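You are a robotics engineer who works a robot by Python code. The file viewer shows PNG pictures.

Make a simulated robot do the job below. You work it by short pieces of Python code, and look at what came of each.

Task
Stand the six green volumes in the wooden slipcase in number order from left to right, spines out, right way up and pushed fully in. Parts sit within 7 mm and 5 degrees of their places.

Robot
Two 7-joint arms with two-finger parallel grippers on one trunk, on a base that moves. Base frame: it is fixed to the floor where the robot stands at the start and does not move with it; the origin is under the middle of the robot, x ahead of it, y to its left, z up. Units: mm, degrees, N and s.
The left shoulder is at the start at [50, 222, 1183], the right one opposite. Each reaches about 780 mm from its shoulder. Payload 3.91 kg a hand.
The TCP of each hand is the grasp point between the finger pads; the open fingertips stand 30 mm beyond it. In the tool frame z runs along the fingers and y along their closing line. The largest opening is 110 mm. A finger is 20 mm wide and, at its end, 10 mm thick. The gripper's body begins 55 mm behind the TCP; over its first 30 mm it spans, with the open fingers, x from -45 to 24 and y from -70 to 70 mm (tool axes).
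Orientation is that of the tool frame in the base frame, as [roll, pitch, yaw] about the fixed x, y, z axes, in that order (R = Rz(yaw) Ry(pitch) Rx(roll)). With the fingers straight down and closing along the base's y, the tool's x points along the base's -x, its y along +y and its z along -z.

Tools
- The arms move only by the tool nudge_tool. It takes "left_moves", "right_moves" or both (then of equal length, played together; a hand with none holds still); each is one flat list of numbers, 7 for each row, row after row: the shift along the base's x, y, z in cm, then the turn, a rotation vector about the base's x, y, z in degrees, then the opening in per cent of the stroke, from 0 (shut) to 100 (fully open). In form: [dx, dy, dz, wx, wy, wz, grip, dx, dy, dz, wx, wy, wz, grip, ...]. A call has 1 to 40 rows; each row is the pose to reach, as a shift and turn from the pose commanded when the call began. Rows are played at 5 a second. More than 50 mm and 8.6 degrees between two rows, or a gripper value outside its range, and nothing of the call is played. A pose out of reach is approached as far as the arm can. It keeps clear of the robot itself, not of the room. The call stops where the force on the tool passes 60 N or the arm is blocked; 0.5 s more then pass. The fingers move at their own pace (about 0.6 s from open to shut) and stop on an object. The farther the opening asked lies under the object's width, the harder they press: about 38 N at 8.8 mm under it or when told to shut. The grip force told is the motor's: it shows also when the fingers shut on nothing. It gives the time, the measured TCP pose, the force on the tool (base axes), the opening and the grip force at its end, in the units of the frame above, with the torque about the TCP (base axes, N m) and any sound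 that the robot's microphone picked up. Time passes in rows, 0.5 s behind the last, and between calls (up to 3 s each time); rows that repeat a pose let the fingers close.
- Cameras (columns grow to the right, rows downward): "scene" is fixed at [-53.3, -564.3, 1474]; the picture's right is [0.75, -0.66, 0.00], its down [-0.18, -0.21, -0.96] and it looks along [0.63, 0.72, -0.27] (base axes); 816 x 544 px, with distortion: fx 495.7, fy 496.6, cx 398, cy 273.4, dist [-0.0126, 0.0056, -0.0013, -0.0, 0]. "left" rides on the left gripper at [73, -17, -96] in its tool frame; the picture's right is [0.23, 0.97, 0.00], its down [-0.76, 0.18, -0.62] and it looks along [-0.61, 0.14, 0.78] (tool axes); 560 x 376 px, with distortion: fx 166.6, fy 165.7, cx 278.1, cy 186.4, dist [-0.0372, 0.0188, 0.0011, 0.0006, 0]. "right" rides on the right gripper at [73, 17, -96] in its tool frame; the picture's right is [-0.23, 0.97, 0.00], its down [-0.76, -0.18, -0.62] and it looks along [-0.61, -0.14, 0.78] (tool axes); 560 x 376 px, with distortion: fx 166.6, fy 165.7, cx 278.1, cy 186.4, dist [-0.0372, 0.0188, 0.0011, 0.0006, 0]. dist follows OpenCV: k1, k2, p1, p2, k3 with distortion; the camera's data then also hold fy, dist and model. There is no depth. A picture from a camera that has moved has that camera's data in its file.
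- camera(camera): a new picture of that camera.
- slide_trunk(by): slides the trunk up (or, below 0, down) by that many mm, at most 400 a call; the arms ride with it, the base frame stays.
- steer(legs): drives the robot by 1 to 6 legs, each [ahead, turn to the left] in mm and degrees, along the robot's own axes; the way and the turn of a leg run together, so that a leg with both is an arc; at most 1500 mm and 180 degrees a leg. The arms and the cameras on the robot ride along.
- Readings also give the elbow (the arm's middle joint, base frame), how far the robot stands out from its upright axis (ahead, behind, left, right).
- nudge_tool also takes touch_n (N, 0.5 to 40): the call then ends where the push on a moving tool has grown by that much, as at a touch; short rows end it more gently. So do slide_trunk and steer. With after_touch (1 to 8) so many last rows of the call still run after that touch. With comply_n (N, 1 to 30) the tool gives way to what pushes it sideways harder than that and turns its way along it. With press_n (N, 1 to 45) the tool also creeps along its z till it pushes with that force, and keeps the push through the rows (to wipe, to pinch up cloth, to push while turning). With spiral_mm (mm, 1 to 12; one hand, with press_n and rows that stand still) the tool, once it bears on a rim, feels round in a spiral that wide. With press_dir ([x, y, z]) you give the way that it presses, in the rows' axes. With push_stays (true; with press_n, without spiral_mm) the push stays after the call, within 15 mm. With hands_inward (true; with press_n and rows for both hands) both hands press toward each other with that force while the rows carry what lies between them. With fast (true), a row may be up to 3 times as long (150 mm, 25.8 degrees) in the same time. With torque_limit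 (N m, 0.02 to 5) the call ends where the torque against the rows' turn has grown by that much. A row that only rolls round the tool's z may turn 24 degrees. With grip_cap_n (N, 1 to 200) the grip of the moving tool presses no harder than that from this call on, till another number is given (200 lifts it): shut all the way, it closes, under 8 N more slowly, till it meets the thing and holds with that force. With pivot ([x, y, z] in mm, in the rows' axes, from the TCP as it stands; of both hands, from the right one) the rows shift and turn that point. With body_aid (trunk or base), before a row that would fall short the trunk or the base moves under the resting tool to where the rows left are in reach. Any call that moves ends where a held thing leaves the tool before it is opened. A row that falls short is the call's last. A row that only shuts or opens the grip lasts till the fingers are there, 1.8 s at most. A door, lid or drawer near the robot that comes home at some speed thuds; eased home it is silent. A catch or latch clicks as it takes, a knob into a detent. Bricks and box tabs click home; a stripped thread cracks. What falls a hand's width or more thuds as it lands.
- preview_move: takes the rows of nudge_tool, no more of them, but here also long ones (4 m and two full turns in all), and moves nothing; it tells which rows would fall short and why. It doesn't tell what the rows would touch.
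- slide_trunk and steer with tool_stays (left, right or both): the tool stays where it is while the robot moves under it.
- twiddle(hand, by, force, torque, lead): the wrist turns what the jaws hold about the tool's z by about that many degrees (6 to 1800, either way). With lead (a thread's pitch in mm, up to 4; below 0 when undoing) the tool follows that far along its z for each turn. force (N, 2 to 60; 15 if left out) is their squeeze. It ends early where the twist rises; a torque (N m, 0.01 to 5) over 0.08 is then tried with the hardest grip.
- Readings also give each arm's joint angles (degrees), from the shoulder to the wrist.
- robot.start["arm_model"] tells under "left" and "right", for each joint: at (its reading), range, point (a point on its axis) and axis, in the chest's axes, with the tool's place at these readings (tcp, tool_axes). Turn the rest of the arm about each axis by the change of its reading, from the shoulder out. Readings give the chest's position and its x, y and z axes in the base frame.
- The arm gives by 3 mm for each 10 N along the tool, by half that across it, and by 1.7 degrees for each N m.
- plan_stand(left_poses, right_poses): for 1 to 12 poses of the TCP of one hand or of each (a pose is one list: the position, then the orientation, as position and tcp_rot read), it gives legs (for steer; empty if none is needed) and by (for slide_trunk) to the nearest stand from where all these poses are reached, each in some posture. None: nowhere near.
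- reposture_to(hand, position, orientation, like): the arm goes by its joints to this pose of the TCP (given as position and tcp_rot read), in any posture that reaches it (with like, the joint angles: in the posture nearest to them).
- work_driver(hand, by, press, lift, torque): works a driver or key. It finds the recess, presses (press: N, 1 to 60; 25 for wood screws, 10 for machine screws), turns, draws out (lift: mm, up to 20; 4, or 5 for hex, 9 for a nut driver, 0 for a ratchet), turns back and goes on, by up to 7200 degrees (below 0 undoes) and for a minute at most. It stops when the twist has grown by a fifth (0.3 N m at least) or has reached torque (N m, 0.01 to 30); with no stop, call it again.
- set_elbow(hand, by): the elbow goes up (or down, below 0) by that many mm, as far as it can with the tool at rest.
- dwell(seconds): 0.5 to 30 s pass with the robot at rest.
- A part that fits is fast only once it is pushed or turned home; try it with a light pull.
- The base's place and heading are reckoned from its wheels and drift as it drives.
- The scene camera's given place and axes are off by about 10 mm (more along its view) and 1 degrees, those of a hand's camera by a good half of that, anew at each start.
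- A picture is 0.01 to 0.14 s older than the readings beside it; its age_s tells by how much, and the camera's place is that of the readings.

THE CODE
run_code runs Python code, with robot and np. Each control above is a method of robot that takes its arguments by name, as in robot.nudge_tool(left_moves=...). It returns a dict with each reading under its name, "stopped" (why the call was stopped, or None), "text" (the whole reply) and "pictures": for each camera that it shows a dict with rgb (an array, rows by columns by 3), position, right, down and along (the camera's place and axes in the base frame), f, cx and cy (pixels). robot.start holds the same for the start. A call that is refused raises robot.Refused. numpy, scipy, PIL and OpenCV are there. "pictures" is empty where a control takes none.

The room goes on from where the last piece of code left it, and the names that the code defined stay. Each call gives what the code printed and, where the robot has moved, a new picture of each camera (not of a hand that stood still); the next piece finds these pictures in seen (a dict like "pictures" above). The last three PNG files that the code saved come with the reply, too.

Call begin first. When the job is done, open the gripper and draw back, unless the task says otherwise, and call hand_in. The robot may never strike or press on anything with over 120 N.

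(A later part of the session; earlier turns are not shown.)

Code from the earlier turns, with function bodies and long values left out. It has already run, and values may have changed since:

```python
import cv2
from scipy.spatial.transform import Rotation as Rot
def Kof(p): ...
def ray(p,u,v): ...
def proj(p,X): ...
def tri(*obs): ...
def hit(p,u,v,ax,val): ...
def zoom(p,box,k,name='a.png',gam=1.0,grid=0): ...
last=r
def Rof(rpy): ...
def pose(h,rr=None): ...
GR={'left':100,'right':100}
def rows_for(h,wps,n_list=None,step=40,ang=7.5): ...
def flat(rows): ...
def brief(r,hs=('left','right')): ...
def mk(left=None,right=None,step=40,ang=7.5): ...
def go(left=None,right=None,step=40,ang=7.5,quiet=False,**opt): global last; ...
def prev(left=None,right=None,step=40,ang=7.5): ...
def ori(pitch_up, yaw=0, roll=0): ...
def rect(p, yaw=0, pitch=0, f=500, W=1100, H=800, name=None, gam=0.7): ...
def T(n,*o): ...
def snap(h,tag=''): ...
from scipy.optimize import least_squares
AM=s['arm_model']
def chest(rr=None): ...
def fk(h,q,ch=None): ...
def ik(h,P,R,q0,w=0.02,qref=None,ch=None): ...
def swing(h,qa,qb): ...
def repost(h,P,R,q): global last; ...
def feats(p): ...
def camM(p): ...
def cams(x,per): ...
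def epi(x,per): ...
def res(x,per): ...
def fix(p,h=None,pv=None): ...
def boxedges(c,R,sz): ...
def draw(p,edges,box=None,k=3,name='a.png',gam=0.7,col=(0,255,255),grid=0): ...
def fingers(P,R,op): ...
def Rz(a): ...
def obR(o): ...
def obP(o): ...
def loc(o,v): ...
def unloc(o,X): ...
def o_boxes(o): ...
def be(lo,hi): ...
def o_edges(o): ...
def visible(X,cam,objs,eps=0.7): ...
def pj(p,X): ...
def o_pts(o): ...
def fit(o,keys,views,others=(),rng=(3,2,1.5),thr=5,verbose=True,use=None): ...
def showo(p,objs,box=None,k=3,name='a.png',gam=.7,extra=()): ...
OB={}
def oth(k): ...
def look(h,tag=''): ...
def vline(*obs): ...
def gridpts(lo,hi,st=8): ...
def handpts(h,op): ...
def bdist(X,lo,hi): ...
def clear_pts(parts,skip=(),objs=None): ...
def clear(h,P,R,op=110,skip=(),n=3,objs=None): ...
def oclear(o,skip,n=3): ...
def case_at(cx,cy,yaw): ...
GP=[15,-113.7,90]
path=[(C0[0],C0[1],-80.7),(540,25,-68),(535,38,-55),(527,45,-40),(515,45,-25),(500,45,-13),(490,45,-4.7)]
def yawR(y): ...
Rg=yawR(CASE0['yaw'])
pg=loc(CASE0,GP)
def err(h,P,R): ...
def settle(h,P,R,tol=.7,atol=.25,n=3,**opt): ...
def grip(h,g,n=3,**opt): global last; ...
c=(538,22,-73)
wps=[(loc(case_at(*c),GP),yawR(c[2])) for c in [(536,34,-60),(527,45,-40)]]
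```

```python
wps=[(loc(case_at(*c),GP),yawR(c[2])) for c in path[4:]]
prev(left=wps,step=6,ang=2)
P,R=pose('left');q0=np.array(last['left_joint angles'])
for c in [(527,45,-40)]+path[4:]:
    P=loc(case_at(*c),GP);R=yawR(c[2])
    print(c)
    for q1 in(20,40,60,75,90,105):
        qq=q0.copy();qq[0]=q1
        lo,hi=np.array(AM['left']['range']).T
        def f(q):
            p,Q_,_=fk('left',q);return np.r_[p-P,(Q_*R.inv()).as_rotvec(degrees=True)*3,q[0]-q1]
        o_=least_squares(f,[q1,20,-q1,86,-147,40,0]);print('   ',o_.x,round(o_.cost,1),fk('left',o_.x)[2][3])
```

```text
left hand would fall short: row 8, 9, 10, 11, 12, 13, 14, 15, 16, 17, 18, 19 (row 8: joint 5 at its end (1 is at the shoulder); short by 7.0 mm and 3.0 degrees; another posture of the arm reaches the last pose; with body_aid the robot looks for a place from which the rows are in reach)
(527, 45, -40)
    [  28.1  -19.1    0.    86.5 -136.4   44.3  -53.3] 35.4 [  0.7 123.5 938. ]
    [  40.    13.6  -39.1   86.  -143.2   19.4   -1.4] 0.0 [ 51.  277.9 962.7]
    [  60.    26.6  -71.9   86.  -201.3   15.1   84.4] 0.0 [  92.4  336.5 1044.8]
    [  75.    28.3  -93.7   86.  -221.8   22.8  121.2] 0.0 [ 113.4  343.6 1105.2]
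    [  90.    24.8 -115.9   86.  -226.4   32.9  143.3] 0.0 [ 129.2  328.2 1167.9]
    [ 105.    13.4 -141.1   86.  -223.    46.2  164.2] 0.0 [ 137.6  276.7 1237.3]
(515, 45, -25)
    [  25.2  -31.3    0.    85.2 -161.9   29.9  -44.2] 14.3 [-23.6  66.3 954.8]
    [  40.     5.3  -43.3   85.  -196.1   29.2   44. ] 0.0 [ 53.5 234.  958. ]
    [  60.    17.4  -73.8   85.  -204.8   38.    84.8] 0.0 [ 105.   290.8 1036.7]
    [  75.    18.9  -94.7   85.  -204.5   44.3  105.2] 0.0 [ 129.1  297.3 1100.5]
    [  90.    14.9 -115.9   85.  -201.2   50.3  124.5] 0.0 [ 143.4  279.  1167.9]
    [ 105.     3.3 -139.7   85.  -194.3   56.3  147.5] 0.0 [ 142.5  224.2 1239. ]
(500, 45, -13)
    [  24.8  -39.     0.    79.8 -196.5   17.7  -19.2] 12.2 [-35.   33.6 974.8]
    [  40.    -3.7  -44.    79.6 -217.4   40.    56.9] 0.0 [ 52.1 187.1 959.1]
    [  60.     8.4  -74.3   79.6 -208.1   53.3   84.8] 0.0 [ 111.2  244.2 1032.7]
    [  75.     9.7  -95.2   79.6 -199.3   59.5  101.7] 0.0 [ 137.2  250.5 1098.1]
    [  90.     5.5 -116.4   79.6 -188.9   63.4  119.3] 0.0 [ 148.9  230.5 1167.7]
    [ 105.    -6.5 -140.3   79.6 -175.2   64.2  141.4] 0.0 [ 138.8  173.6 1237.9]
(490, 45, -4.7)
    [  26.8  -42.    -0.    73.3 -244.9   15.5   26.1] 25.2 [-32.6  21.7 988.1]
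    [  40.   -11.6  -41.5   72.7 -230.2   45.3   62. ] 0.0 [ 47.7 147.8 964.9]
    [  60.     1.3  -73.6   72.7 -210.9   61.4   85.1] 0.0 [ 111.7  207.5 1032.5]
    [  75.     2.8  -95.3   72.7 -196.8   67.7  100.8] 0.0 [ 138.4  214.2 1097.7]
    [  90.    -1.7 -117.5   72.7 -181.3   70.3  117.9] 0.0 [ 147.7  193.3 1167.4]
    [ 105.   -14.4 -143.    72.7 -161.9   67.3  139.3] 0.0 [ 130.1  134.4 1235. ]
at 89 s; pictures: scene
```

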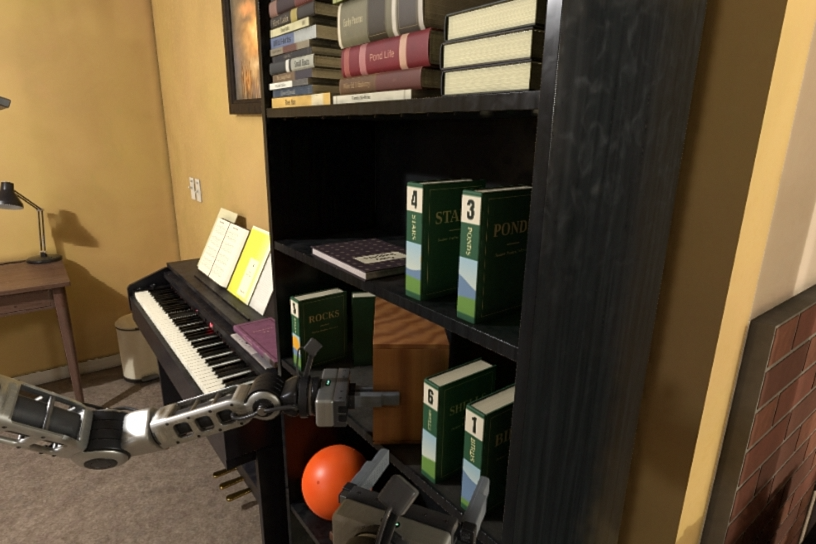

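```python
r=grip('left',45,3)
P,R=pose('left')
OB['case']=case_at(527,45,-40)
Pb_=P+R.apply([0,0,-60])
r=go(left=[(Pb_,R)],step=15,touch_n=6)
r=go(left=[([290,110,1045],R)],step=30)
pl=look('left');pr=look('right')
OB['case']=fit(OB['case'],['x','y','yaw'],[pl,pr],oth('case'))
qa=np.array(last['left_joint angles'])
Pb=np.array([285,110,1045]);Rb=yawR(-30)
qb,e=ik('left',Pb,Rb,[60,50,-75,115,-20,-30,-90]);print(qb,e)
print(swing('left',qa,qb))
```

```text
t 89.9 stopped: None
  left [418.6, -10.3, 1045.4] [-155.5, -89.8, -63.4] F [-0.5, -0.1, 0.1] T [0.01, 0.0, 0.02] open 49.7 0.2 
    q [40.4, 14.1, -40.0, 86.7, -148.4, 19.7, 4.4] elb [48.0, 279.2, 961.7]
  > left joints allow a turn about the tool's z of: [200.0, -130.0]
t 92.8 stopped: None
  left [373.2, 27.2, 1042.8] [-164.2, -89.9, -54.7] F [-0.1, 1.0, -0.5] T [0.01, 0.04, 0.0] open 49.7 0.0 
    q [31.6, 21.3, -35.7, 101.2, -148.8, 23.6, 5.6] elb [10.4, 317.6, 945.1]
  > left joints allow a turn about the tool's z of: [200.0, -100.0]
t 94.1 stopped: None
  left [289.1, 109.7, 1045.5] [-150.2, -89.8, -68.7] F [-0.3, -1.2, -0.5] T [-0.01, 0.02, -0.02] open 49.7 0.1 
    q [15.2, 39.9, -26.6, 122.2, -145.1, 21.4, 10.2] elb [-67.8, 405.7, 957.7]
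  > left joints allow a turn about the tool's z of: [200.0, -150.0]
{'x': 476.3, 'y': 85.4, 'z': 953.2, 'yaw': -39.5, 'd': 124.9, 'w': 234.8, 'h': 187.4, 't': 7.5, 'pitch': 0, 'roll': 0} n 229 med 0.3
[ 49.9  57.7 -74.  126.3 -31.2 -36.6 -85.4] 0.005861088988268868
[[ 311.7   90.2 1045.5  213.7  169.3 1135.6  -69.5  404.7  955.4]
 [ 291.6   60.1 1064.5  199.1  154.3 1145.4  -58.5  410.7  964.9]
 [ 273.7   40.  1082.8  186.1  146.  1153.9  -48.6  416.7  975.1]
 [ 260.7   28.5 1098.9  176.3  142.7 1160.5  -39.7  422.6  985.8]
 [ 254.1   24.2 1111.5  170.3  142.8 1165.1  -32.   428.4  996.9]
 [ 254.5   25.7 1119.   168.2  144.8 1167.3  -25.4  434.2 1008.5]
 [ 261.1   31.8 1120.   169.8  147.6 1167.   -20.   439.8 1020.2]
 [ 272.5   41.8 1113.4  174.6  150.4 1164.   -15.7  445.4 1032.2]
 [ 286.5   55.6 1098.5  181.9  153.  1158.   -12.6  450.9 1044.1]
 [ 300.3   73.2 1075.4  191.3  155.4 1148.5  -10.7  456.3 1056.1]
 [ 311.    95.  1045.   201.9  158.  1135.   -10.   461.5 1067.9]]
at 94 s; pictures: scene, left
```

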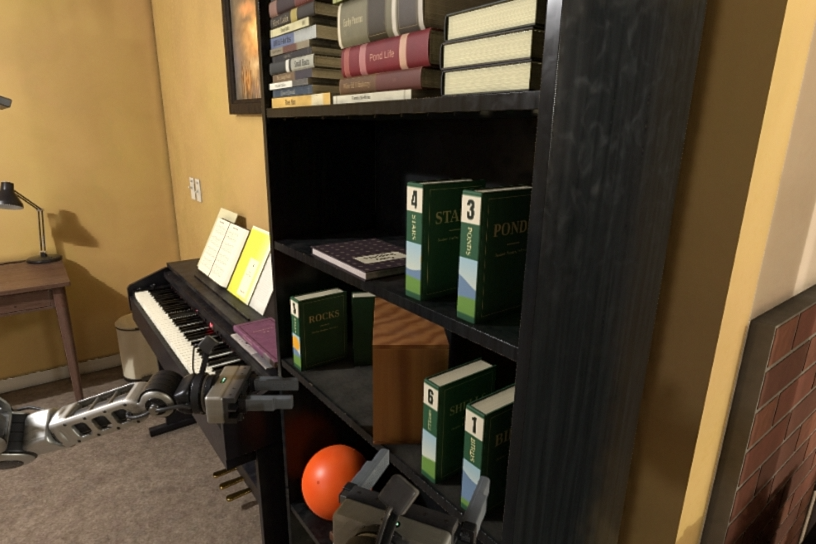

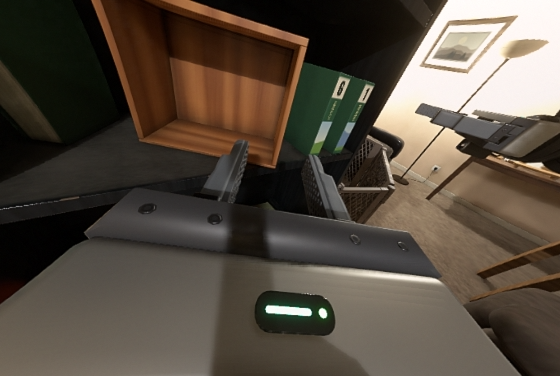

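```python
repost('left',Pb,Rb,qb)
o=OB['case'];Rg=yawR(o['yaw'])
cc=loc(o,[o['d']/2,0,0]);print(cc)
wps=[(loc(o,[-45,-113.5,90]),Rg),(loc(o,GP),Rg)]+[(loc(case_at(*c),GP),yawR(c[2])) for c in path[4:]]
prev(left=wps,step=20,ang=4)
```

```text
solution.py:74: UserWarning: Gimbal lock detected. Setting third angle to zero since it is not possible to uniquely determine all angles.
t 97.3 stopped: None
  left [284.4, 110.8, 1045.9] [-100.4, -89.9, -109.8] F [0.2, 0.1, -0.4] T [-0.01, -0.02, 0.01] open 49.7 0.1 
    q [49.8, 57.7, -73.9, 126.4, -31.3, -36.6, -85.5] elb [-6.4, 464.8, 1067.4]
[524.4  45.7 953.2]
every row is in reach
at 97 s; pictures: scene, left
```

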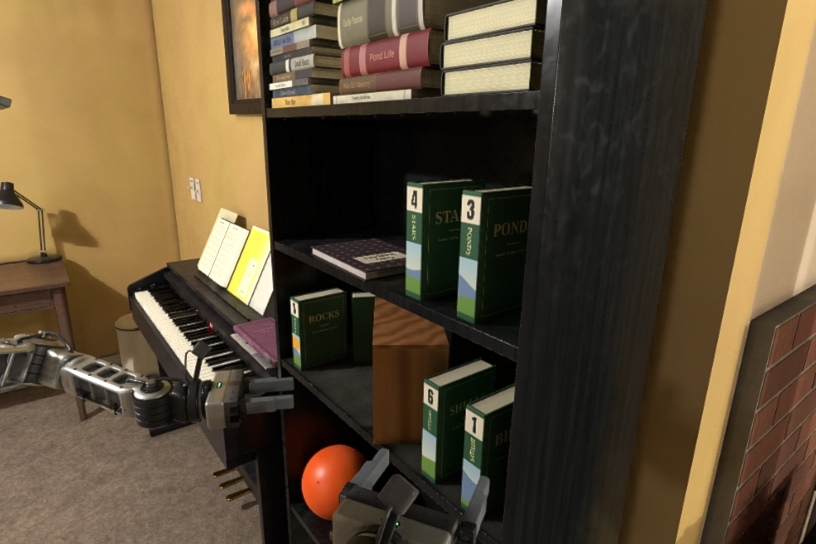

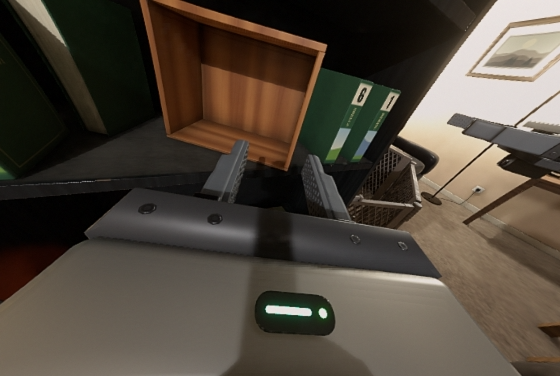

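```python
import warnings;warnings.filterwarnings('ignore')
BODY={'right':[(0,376),(0,345),(30,340),(105,258),(300,222),(498,205),(560,235),(560,376)],'left':[(0,376),(0,285),(82,235),(134,184),(300,205),(420,232),(450,275),(520,376)]}
def mkmask(p,op):
    m=np.full((376,560),255,np.uint8);cv2.fillPoly(m,[np.array(BODY[p['hand']])],0)
    hp=handpts(p['hand'],op)
    for k in('tipA','tipB','fingA','fingB'):
        uv=pj(p,p['R'].apply(hp[k])+p['tcp']);cv2.fillConvexPoly(m,cv2.convexHull(np.round(uv).astype(np.int32)),0)
    return cv2.erode(m,np.ones((7,7)))
def look(h,tag=''):
    p=fix(snap(h,tag));p['mask']=mkmask(p,last[h+'_opening']);return p
r=go(left=[(loc(o,[-45,-113.5,90]),Rg)],step=30)
r=go(left=[(loc(o,GP),Rg,30)],step=15,touch_n=5,quiet=True);print(r['stopped'])
settle('left',loc(o,GP),Rg)
r=grip('left',0,4)
wps=[(loc(case_at(*c),GP),yawR(c[2])) for c in path[4:]]
r=go(left=wps,step=6,ang=2,touch_n=14)
```

```text
t 98.6 stopped: None
  left [369.0, 25.9, 1045.4] [-14.3, -89.7, 155.2] F [0.5, 0.4, -0.1] T [0.04, -0.01, 0.02] open 49.7 0.0 
    q [59.3, 38.1, -75.8, 101.5, -26.7, -21.8, -87.7] elb [66.5, 389.1, 1055.1]
  > left joints allow a turn about the tool's z of: [150.0, -260.0]
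None
  settle left [-0.2  1.9 -1.7] [-0.2 -0.2  0.3] F [0.1, -0.5, -0.3] T [-0.03, 0.0, 0.01]
t 104.6 stopped: None
  left [418.1, -11.2, 1045.8] [178.2, -89.8, -37.7] F [2.1, 2.8, -0.4] T [-0.2, -0.11, 0.09] open 7.8 38.5 
    q [63.4, 27.6, -76.6, 86.9, -25.6, -17.5, -87.6] elb [95.2, 343.9, 1057.4]
  > left joints allow a turn about the tool's z of: [160.0, -290.0]
t 108.8 stopped: None
  left [430.1, -66.7, 1043.4] [-6.1, -89.4, -179.8] F [-2.9, 0.9, 3.4] T [-0.05, -0.58, -0.56] open 7.8 38.8 
    q [61.6, 2.3, -76.4, 73.8, -29.8, -61.7, -92.9] elb [114.1, 214.3, 1040.6]
  > left joints allow a turn about the tool's z of: [130.0, -180.0]
at 109 s; pictures: scene, right, left
```

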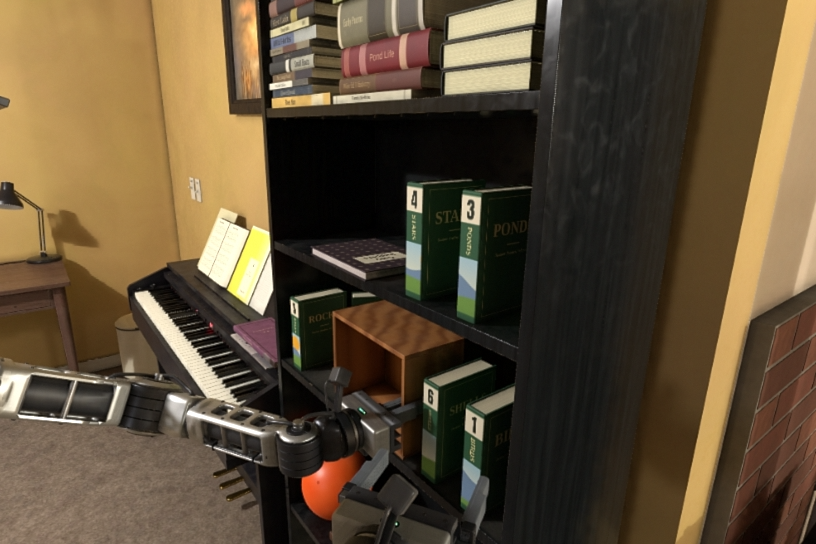

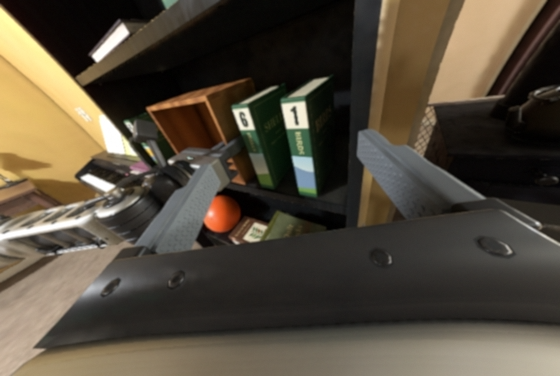

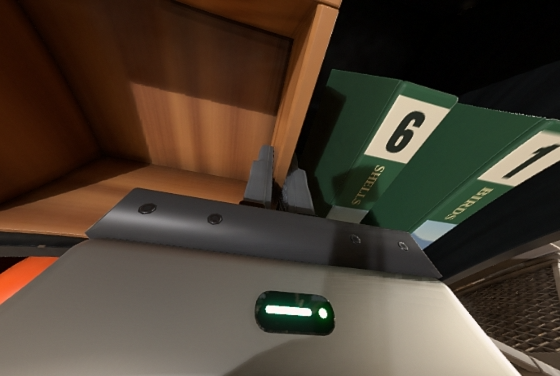

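```python
r=grip('left',22,3)
P,R=pose('left')
r=go(left=[(P+R.apply([0,0,-65]),R)],step=15,touch_n=6)
CV=[]
for w in [([320,-30,1050],ori(5,-5,180)),([320,60,1030],ori(10,-5,180)),([320,150,1050],ori(5,-15,180)),([330,230,1060],ori(5,-30,180))]:
    r=go(left=[w+(100,)],quiet=True);CV.append(look('left'))
for w in [([300,-130,1050],ori(5,15,180),100)]:
    r=go(right=[w],quiet=True);CV.append(look('right'))
OB['case']=case_at(487,43,-5.5);OB['case'].update(t=8)
OB['case']=fit(OB['case'],['x','y','yaw'],CV,oth('case'),rng=(5,3,2))
oo=fit(OB['case'],['x','y','z','yaw','pitch','roll','d','w','h'],CV,oth('case'),rng=(2,1.5,1.2))
showo(CV[1],list(OB.values()),(100,0,460,240),3,'a.png')
```

```text
t 110.1 stopped: None
  left [430.6, -66.2, 1043.0] [-5.2, -89.4, 179.1] F [-0.9, -0.7, 0.6] T [0.0, -0.04, -0.02] open 23.9 0.0 
    q [61.5, 2.4, -76.4, 73.9, -29.9, -61.7, -92.8] elb [113.1, 214.8, 1038.8]
  > left joints allow a turn about the tool's z of: [130.0, -180.0]
t 113.1 stopped: None
  left [364.6, -59.3, 1042.4] [80.1, -90.0, 94.6] F [-0.2, -0.5, 0.0] T [0.0, -0.01, 0.01] open 23.9 0.1 
    q [56.9, 6.8, -77.7, 90.8, -30.9, -73.6, -97.3] elb [102.0, 235.8, 1018.7]
  > left joints allow a turn about the tool's z of: [140.0, -150.0]
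{'x': 424.8, 'y': 47.8, 'z': 953.2, 'yaw': -6.2, 'd': 124.9, 'w': 234.8, 'h': 187.4, 't': 8, 'pitch': 0, 'roll': 0} n 773 med 0.41
{'x': 425.8, 'y': 47.7, 'z': 953.1, 'yaw': -5.8, 'd': 122.0, 'w': 235.2, 'h': 187.2, 't': 8, 'pitch': -0.0, 'roll': 0.1} n 705 med 0.27
at 119 s; pictures: scene, right, left, a.png
```

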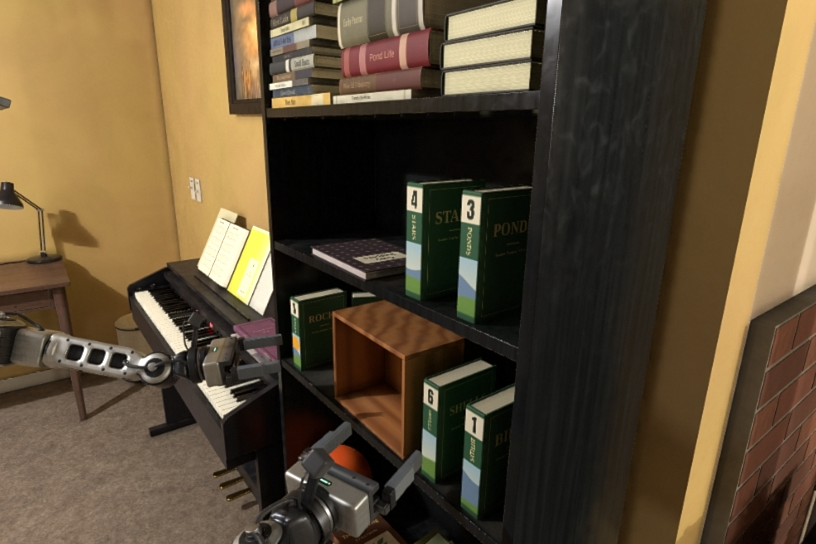

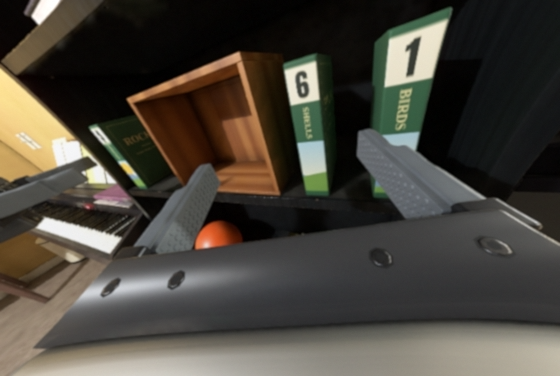

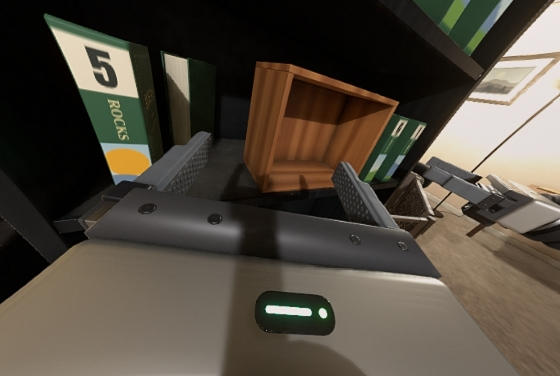

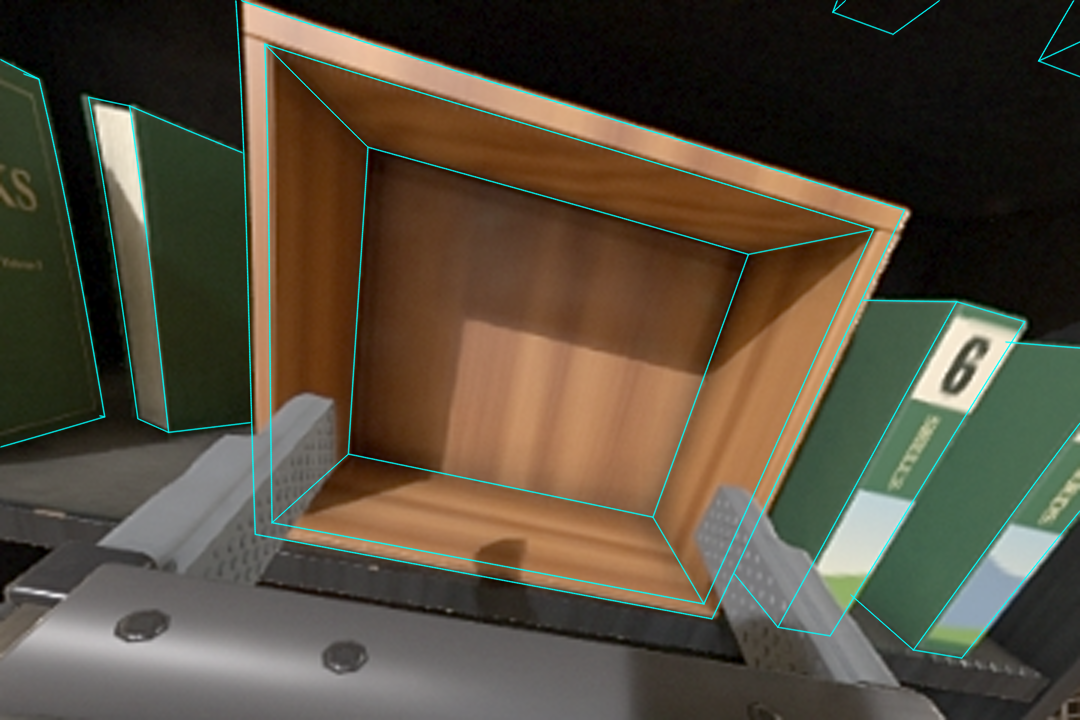

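```python
OB['case']=fit(dict(OB['case'],d=123.5,w=235,h=187.3),['x','y','yaw'],CV,oth('case'),rng=(2,1.5,1.2))
b=OB[6];Rb=yawR(b['yaw']);pre=loc(b,[-55,0,84])
r=go(right=[(pre,Rb,55)])
def step(h,d=(0,0,0),w=(0,0,0),n=1,hold=0,g=None,**opt):
    global last
    g=GR[h] if g is None else g
    rows=[list(np.array(d)*k/n/10)+list(np.array(w)*k/n)+[g] for k in range(1,n+1)];rows+=[rows[-1]]*hold
    r=robot.nudge_tool(**{h+'_moves':flat(rows)},**opt);last=r;GR[h]=g;return r
p0=pose('right')[0]
for d in [(0,0,0),(0,1,0),(0,1,0),(0,1,0),(0,1,0),(0,-1,0),(0,-1,0),(0,-1,0),(0,-1,0),(0,0,1),(0,0,1),(0,0,1),(0,0,-1),(0,0,-1),(0,0,-1),(-10,0,0),(10,0,0),(0,0,0)]:
    step('right',d);print(d,pose('right')[0]-p0,err('right',pre,Rb)[1],last['right_wrist_force'],last['chest position'])
```

```text
{'x': 425.1, 'y': 47.8, 'z': 953.2, 'yaw': -6.2, 'd': 123.5, 'w': 235, 'h': 187.3, 't': 8, 'pitch': 0, 'roll': 0} n 705 med 0.3
t 120.1 stopped: None
  right [361.0, -126.0, 1036.8] [-164.0, -89.7, -19.6] F [0.4, -0.2, 0.5] T [0.0, -0.01, 0.05] open 60.4 0.0 
    q [63.2, 36.0, -86.1, 110.3, -25.0, -77.8, -86.2] elb [74.0, -382.6, 1063.2]
  > right joints allow a turn about the tool's z of: [250.0, -130.0]
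(0, 0, 0) [-2.2  2.2 -0.5] [-0.  -0.2 -0.3] [0.0, -0.5, -0.4] [-200.0, -0.4, 1175.7]
(0, 1, 0) [-2.5  2.6 -1. ] [-0.  -0.1 -0.2] [0.3, -0.6, 0.2] [-200.0, -0.4, 1175.7]
(0, 1, 0) [-2.7  3.3 -1.2] [-0.1 -0.3 -0.4] [0.8, 0.1, -0.4] [-200.0, -0.5, 1175.7]
(0, 1, 0) [-1.7  5.2 -0.8] [-0.  -0.2 -0.4] [-0.8, 0.0, 0.4] [-200.0, -0.4, 1175.7]
(0, 1, 0) [-2.5  5.6 -1.6] [-0.1 -0.3 -0.3] [-1.0, -0.5, 0.1] [-200.0, -0.4, 1175.7]
(0, -1, 0) [-2.7  5.  -2.5] [-0.1 -0.3 -0.3] [0.6, 0.2, -0.2] [-200.0, -0.4, 1175.7]
(0, -1, 0) [-2.3  2.2 -3. ] [-0.  -0.2 -0.3] [-0.1, 1.4, -0.2] [-200.0, -0.5, 1175.7]
(0, -1, 0) [-2.9  1.1 -2. ] [-0.  -0.1 -0.2] [-0.1, 0.0, 0.6] [-200.0, -0.5, 1175.7]
(0, -1, 0) [-2.9  1.2 -2. ] [-0.1 -0.2 -0.3] [0.0, -0.2, -0.3] [-200.0, -0.4, 1175.7]
(0, 0, 1) [-3.   0.8 -1.4] [-0.  -0.1 -0.3] [-0.6, 0.4, -0.9] [-200.0, -0.5, 1175.7]
(0, 0, 1) [-1.9  1.  -0.3] [-0.  -0.2 -0.2] [-0.3, 0.2, 0.0] [-200.0, -0.5, 1175.7]
(0, 0, 1) [-1.9  1.  -0.1] [-0.  -0.2 -0.3] [0.1, -0.1, -0.1] [-200.0, -0.4, 1175.7]
(0, 0, -1) [-3.3  0.4  0.7] [-0.1 -0.3 -0.3] [-0.2, -0.4, 0.3] [-200.0, -0.4, 1175.7]
(0, 0, -1) [-1.2  2.  -1.3] [-0.1 -0.3 -0.4] [0.3, 0.4, -0.1] [-200.0, -0.4, 1175.7]
(0, 0, -1) [-2.3  2.3 -1.6] [-0.1 -0.2 -0.4] [-0.4, 0.2, 0.5] [-200.0, -0.5, 1175.7]
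(-10, 0, 0) [-11.9   1.   -2.8] [-0.  -0.2 -0.2] [0.9, -0.1, -0.4] [-200.0, -0.5, 1175.7]
(10, 0, 0) [-0.3 -0.9 -2.6] [-0.  -0.1 -0.4] [-0.2, 0.6, -0.4] [-200.0, -0.5, 1175.7]
(0, 0, 0) [-0.7 -0.7 -2.9] [-0.1 -0.2 -0.3] [-0.8, -0.4, 0.2] [-200.0, -0.4, 1175.7]
at 130 s; pictures: scene, right
```

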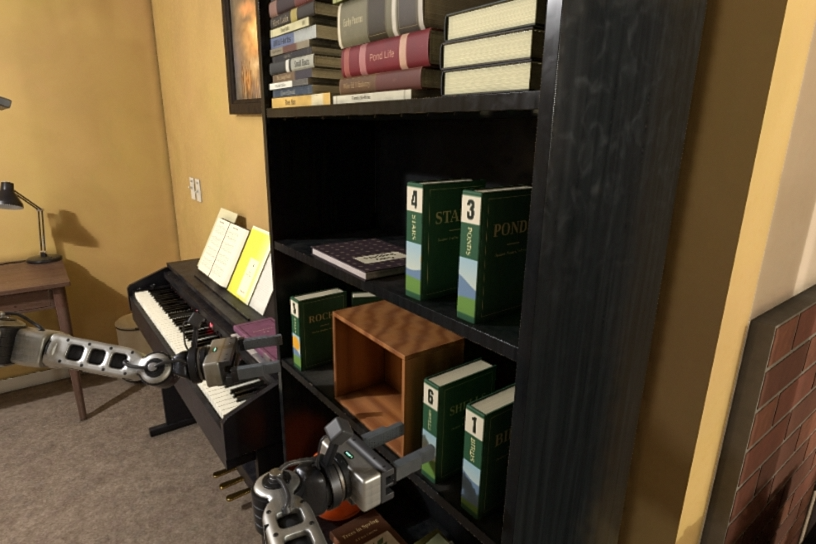

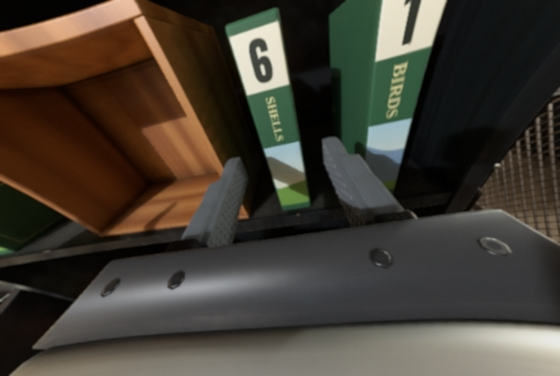

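```python
def go(left=None,right=None,step=40,ang=7.5,quiet=False,hold=2,**opt):
    global last
    kw=mk(left,right,step,ang)
    for k in kw:
        hh=min(hold,40-len(kw[k])//7);kw[k]=kw[k]+kw[k][-7:]*max(hh,0)
    r=robot.nudge_tool(**kw,**opt);last=r
    for h in('left','right'):
        if h+'_moves' in kw: GR[h]=kw[h+'_moves'][-1]
    if not quiet: brief(r,[h for h in('left','right') if h+'_moves' in kw])
    elif r['stopped']: print('STOPPED',r['stopped'])
    return r
def settle(h,P,R,tol=1.2,atol=.4,n=2,**opt):
    for i in range(n):
        e,a=err(h,P,R)
        if np.linalg.norm(e)<tol and np.linalg.norm(a)<atol: break
        r=go(**{h:[(P,R)]},quiet=True,**opt)
        if r['stopped']: break
    print('  settle',h,*err(h,P,R),'F',last[h+'_wrist_force'],'T',last[h+'_torque'])
pr=look('right')
b=fit(OB[6],['x','y'],[pr],oth(6),rng=(2,1.5))
b=OB[6]
Pg=loc(b,[3,0,84]);Rb=yawR(b['yaw'])
print(clear('right',Pg,Rb,55))
r=go(right=[(Pg,Rb,50)],step=15,touch_n=4)
settle('right',Pg,Rb)
# observer
r=go(left=[([310,130,1030],ori(5,-45,180),100)],quiet=True)
```

```text
{'x': 412.9, 'y': -128.7, 'z': 951.7, 'yaw': -4.1, 'd': 120.7, 'w': 33.8, 'h': 167.8} n 51 med 0.21
[(10.6, 'tipB', 6), (10.6, 'fingB', 6), (10.6, 'tipA', 6)]
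t 132.6 stopped: None
  right [414.3, -129.3, 1035.9] [-157.0, -89.9, -27.2] F [0.2, 0.3, -0.6] T [0.02, -0.02, 0.0] open 55.5 0.1 
    q [65.9, 32.4, -85.2, 97.7, -23.1, -69.5, -84.2] elb [87.8, -365.2, 1072.9]
  > right joints allow a turn about the tool's z of: [240.0, -130.0]
  settle right [-0.3  0.8 -0.5] [-0.1 -0.2 -0.4] F [-0.2, -0.4, -0.4] T [0.0, 0.0, 0.01]
at 135 s; pictures: scene, right, left
```

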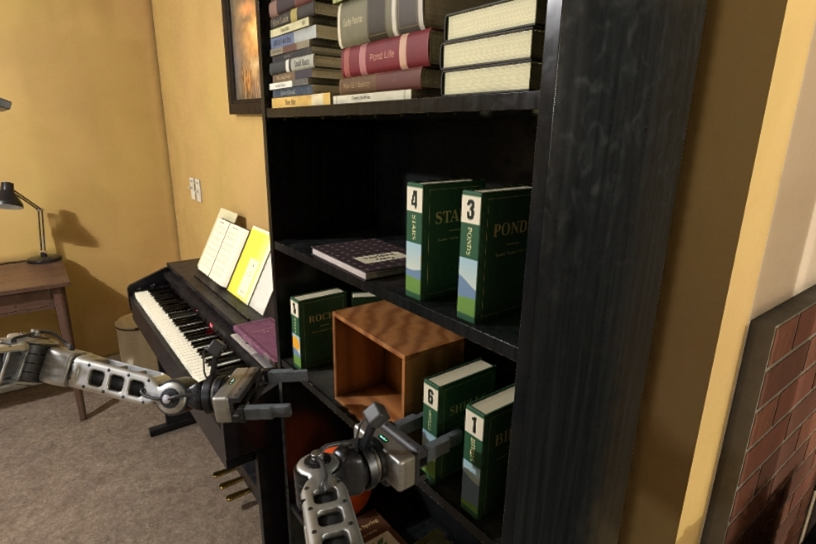

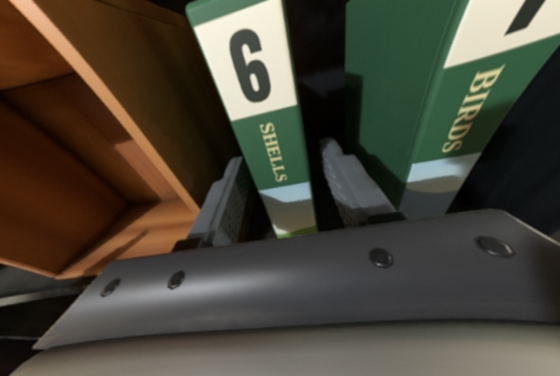

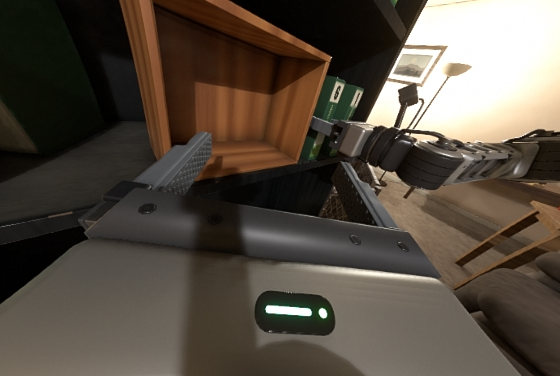

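```python
r=grip('right',36,2)
r=grip('right',0,4)
HELD={}
def attach(h,k):
    P,R=pose(h);o=OB[k]
    t=R.inv().apply(obP(o)-P);t[1]=0
    HELD[h]=dict(k=k,t=t,R=R.inv()*Rot.from_matrix(obR(o)));print('in hand',t,(HELD[h]['R']).as_matrix().round(3).tolist())
def held_obj(h,P=None,R=None):
    if P is None: P,R=pose(h)
    H=HELD[h];o=dict(OB[H['k']]);o['x'],o['y'],o['z']=[float(v) for v in P+R.apply(H['t'])]
    o['roll'],o['pitch'],o['yaw']=[float(v) for v in (R*H['R']).as_euler('xyz',degrees=True)];return o
def tcp_for(h,o):
    H=HELD[h];R=Rot.from_matrix(obR(o))*H['R'].inv();return obP(o)-R.apply(H['t']),R
attach('right',6)
r=step('right',(0,0,10),n=3,hold=4);brief(r,['right'])
```

```text
t 135.9 stopped: None
  right [416.1, -130.2, 1035.7] [-158.3, -89.8, -25.4] F [0.4, 0.5, 0.4] T [0.0, 0.0, -0.01] open 39.5 0.0 
    q [66.1, 32.5, -85.2, 97.5, -23.0, -68.6, -84.2] elb [89.9, -370.1, 1073.3]
  > right joints allow a turn about the tool's z of: [240.0, -130.0]
t 137.1 stopped: None
  right [416.1, -130.3, 1035.8] [-164.4, -89.9, -19.3] F [-0.6, -0.1, 0.0] T [0.0, -0.03, -0.05] open 33.7 38.1 
    q [66.1, 32.4, -85.2, 97.4, -23.0, -68.8, -84.2] elb [89.0, -366.7, 1070.9]
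  > right joints allow a turn about the tool's z of: [240.0, -130.0]
in hand [-84.1   0.   -3.2] [[0.002, -0.0, 1.0], [0.007, -1.0, -0.0], [1.0, 0.007, -0.002]]
t 138.7 stopped: None
  right [414.9, -130.5, 1045.6] [-144.0, -89.7, -39.8] F [0.2, 0.0, -4.5] T [0.02, 0.3, 0.01] open 33.7 37.6 
    q [67.0, 32.9, -84.5, 98.5, -21.4, -68.9, -85.5] elb [88.0, -370.5, 1071.7]
  > right joints allow a turn about the tool's z of: [240.0, -130.0]
at 139 s; pictures: scene, right
```

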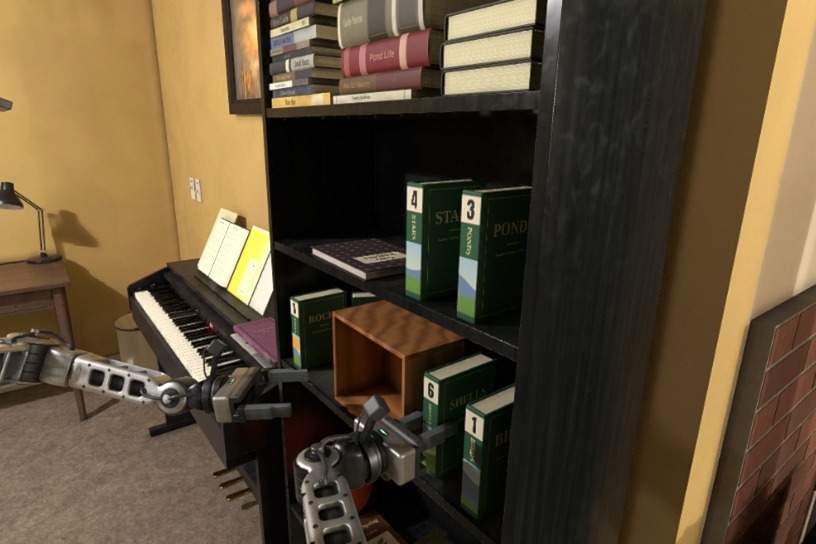

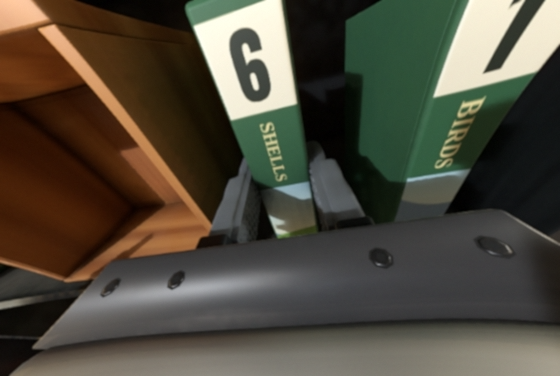

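```python
OB[6]['w']=34
def in_case(k,X,Y,Z,dyaw=0,pitch=0):
    c=OB['case'];o=dict(OB[k]);o['x'],o['y'],o['z']=[float(v) for v in loc(c,[X,Y,Z])];o['yaw']=c['yaw']+dyaw;o['pitch']=pitch;o['roll']=0;return o
P,R=pose('right')
r=go(right=[(P+R.apply([0,0,-140]),R)],step=20,quiet=True)
Pt,Rt=tcp_for('right',in_case(6,-135,-89.5,10.3))
print(Pt)
r=go(right=[(Pt,Rt)],step=20)
settle('right',Pt,Rt)
pl=look('left');pr=look('right')
ob=held_obj('right')
showo(pl,[ob,OB['case']],(200,0,500,240),4,'a.png');showo(pr,[ob,OB['case']],(100,0,460,260),3,'b.png')
```

```text
[ 284.6  -27.  1047.6]
t 142.3 stopped: None
  right [282.2, -28.5, 1048.7] [-80.5, -90.0, -105.0] F [-0.9, 0.4, -4.8] T [0.0, 0.27, -0.02] open 33.7 38.3 
    q [60.7, 18.1, -88.3, 115.0, -29.3, -100.4, -94.7] elb [98.0, -298.1, 1034.1]
  > right joints allow a turn about the tool's z of: [230.0, -150.0]
  settle right [0.7 1.2 0.6] [ 0.3 -0.1  0.3] F [0.3, 0.6, -4.8] T [0.03, 0.26, -0.01]
at 144 s; pictures: scene, right, a.png, b.png
```

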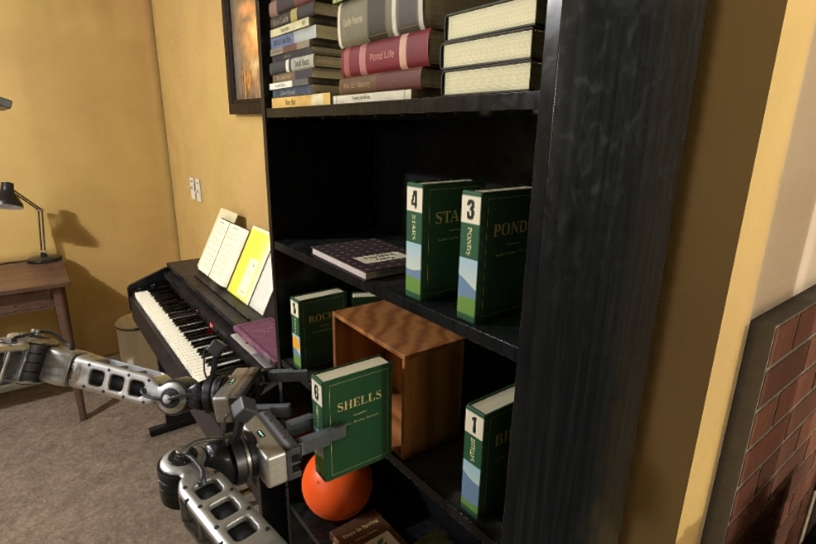

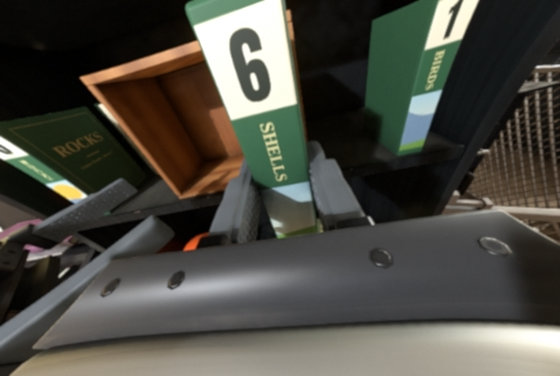

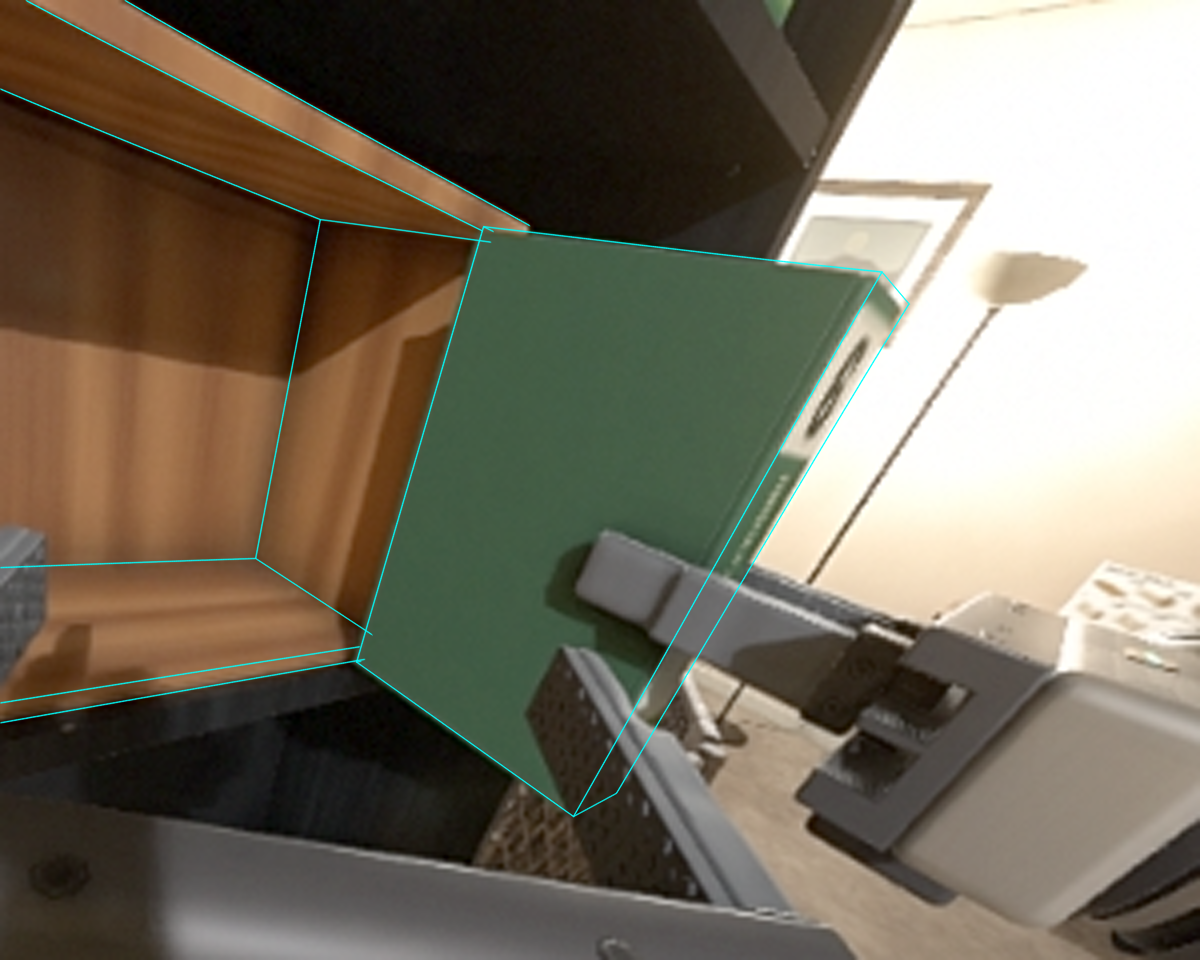

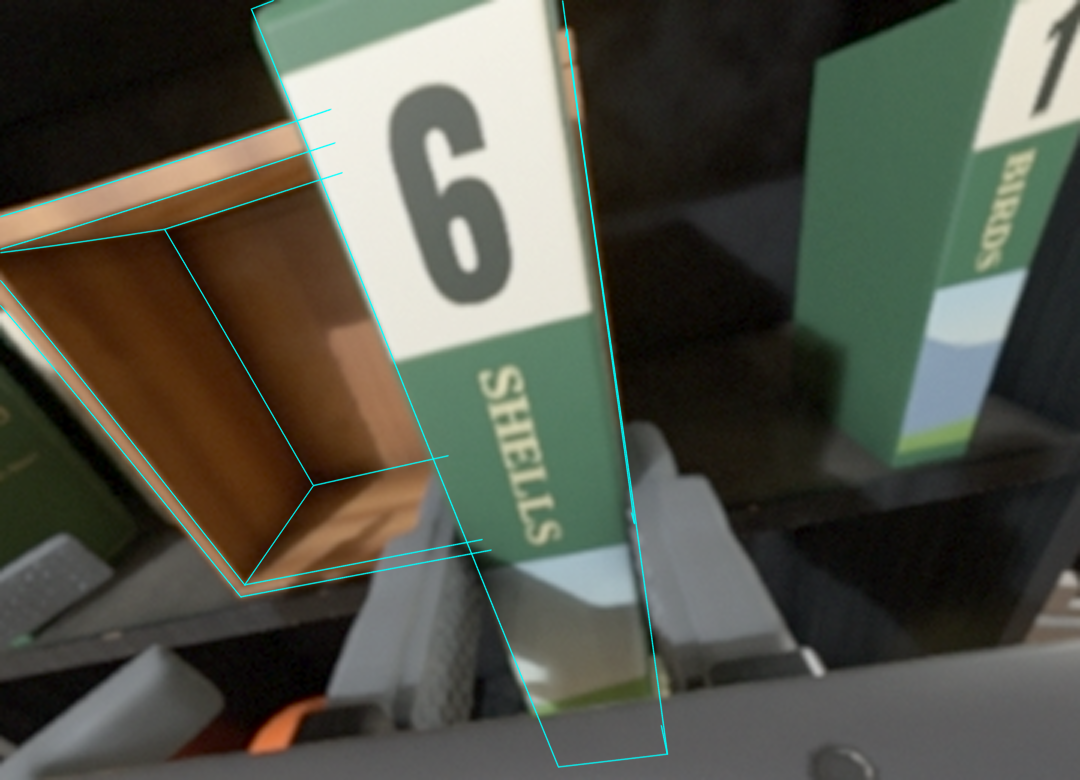

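```python
def rel(o,c=None):
    c=c or OB['case']
    w,d,h=o['w']/2,o['d'],o['h']
    for n,v in (('fore bottom R/L',[[d,-w,0],[d,w,0]]),('fore top R/L',[[d,-w,h],[d,w,h]]),('spine bottom R/L',[[0,-w,0],[0,w,0]]),('spine top R/L',[[0,-w,h],[0,w,h]])):
        print('   ',n,unloc(c,loc(o,v)).round(1).tolist())
c2=fit(OB['case'],['x','y','z','h'],[pl],[ob],rng=(2,1.5,1.2))
ob2=fit(ob,['x','z','pitch','h'],[pl],[OB['case']],rng=(2,1.5,1.2))
rel(ob);rel(ob2,c2)
```

```text
{'x': 428.0, 'y': 46.5, 'z': 951.9, 'yaw': -6.2, 'd': 123.5, 'w': 235, 'h': 189.0, 't': 8, 'pitch': 0, 'roll': 0} n 121 med 0.14
{'x': 282.1, 'y': -28.2, 'z': 962.1, 'yaw': -6.4, 'd': 120.7, 'w': 34, 'h': 168.2, 'roll': -0.3, 'pitch': 0.1} n 71 med 0.1
    fore bottom R/L [[-15.1, -108.7, 9.8], [-14.9, -74.7, 9.6]]
    fore top R/L [[-15.0, -107.8, 177.6], [-14.8, -73.8, 177.4]]
    spine bottom R/L [[-135.7, -108.2, 9.8], [-135.6, -74.2, 9.6]]
    spine top R/L [[-135.6, -107.3, 177.6], [-135.5, -73.3, 177.5]]
    fore bottom R/L [[-16.4, -107.5, 10.1], [-16.2, -73.5, 9.9]]
    fore top R/L [[-16.1, -106.6, 178.3], [-15.9, -72.6, 178.1]]
    spine bottom R/L [[-137.0, -106.9, 10.3], [-136.9, -72.9, 10.1]]
    spine top R/L [[-136.7, -106.1, 178.5], [-136.6, -72.1, 178.3]]
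at 144 s; pictures: none, as the robot has not moved
```

```python
def cdir(v): return obR(OB['case'])@np.array(v,float)
def cstep(h,v,w=(0,0,0),per=5,hold=2,**opt):
    n=max(1,int(np.ceil(np.linalg.norm(v)/per)))
    r=step(h,cdir(v),cdir(w),n=min(n,37),hold=hold,**opt)
    print('cstep',v,'->',r['stopped'],'TCP in case',unloc(OB['case'],pose(h)[0]),'F',obR(OB['case']).T@r[h+'_wrist_force'],'T',r[h+'_torque'],'open',r[h+'_opening'])
    return r
cstep('right',(0,1.5,0))
r=cstep('right',(30,0,0),per=3,touch_n=2.2)
if not r['stopped']: r=cstep('right',(68,0,0),per=4,touch_n=2.2)
pl=look('left');ob=held_obj('right');rel(ob)
showo(pl,[ob,OB['case']],(200,0,500,240),4,'a.png')
```

```text
cstep (0, 1.5, 0) -> None TCP in case [-132.7  -87.8   92.5] F [ 0.8 -0.5 -4.3] T [0.04, 0.27, 0.02] open 33.7
cstep (30, 0, 0) -> None TCP in case [-99.8 -86.9  93.3] F [ 0.4 -0.4 -5.2] T [0.0, 0.25, 0.06] open 33.7
cstep (68, 0, 0) -> None TCP in case [-34.1 -89.1  93.5] F [-0.1 -0.5 -4.3] T [0.02, 0.26, 0.01] open 33.7
    fore bottom R/L [[83.5, -106.5, 9.8], [83.6, -72.5, 9.8]]
    fore top R/L [[82.9, -106.3, 177.7], [83.0, -72.3, 177.6]]
    spine bottom R/L [[-37.2, -106.1, 9.4], [-37.1, -72.1, 9.4]]
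    spine top R/L [[-37.7, -106.0, 177.3], [-37.6, -72.0, 177.2]]
at 151 s; pictures: scene, right, a.png
```

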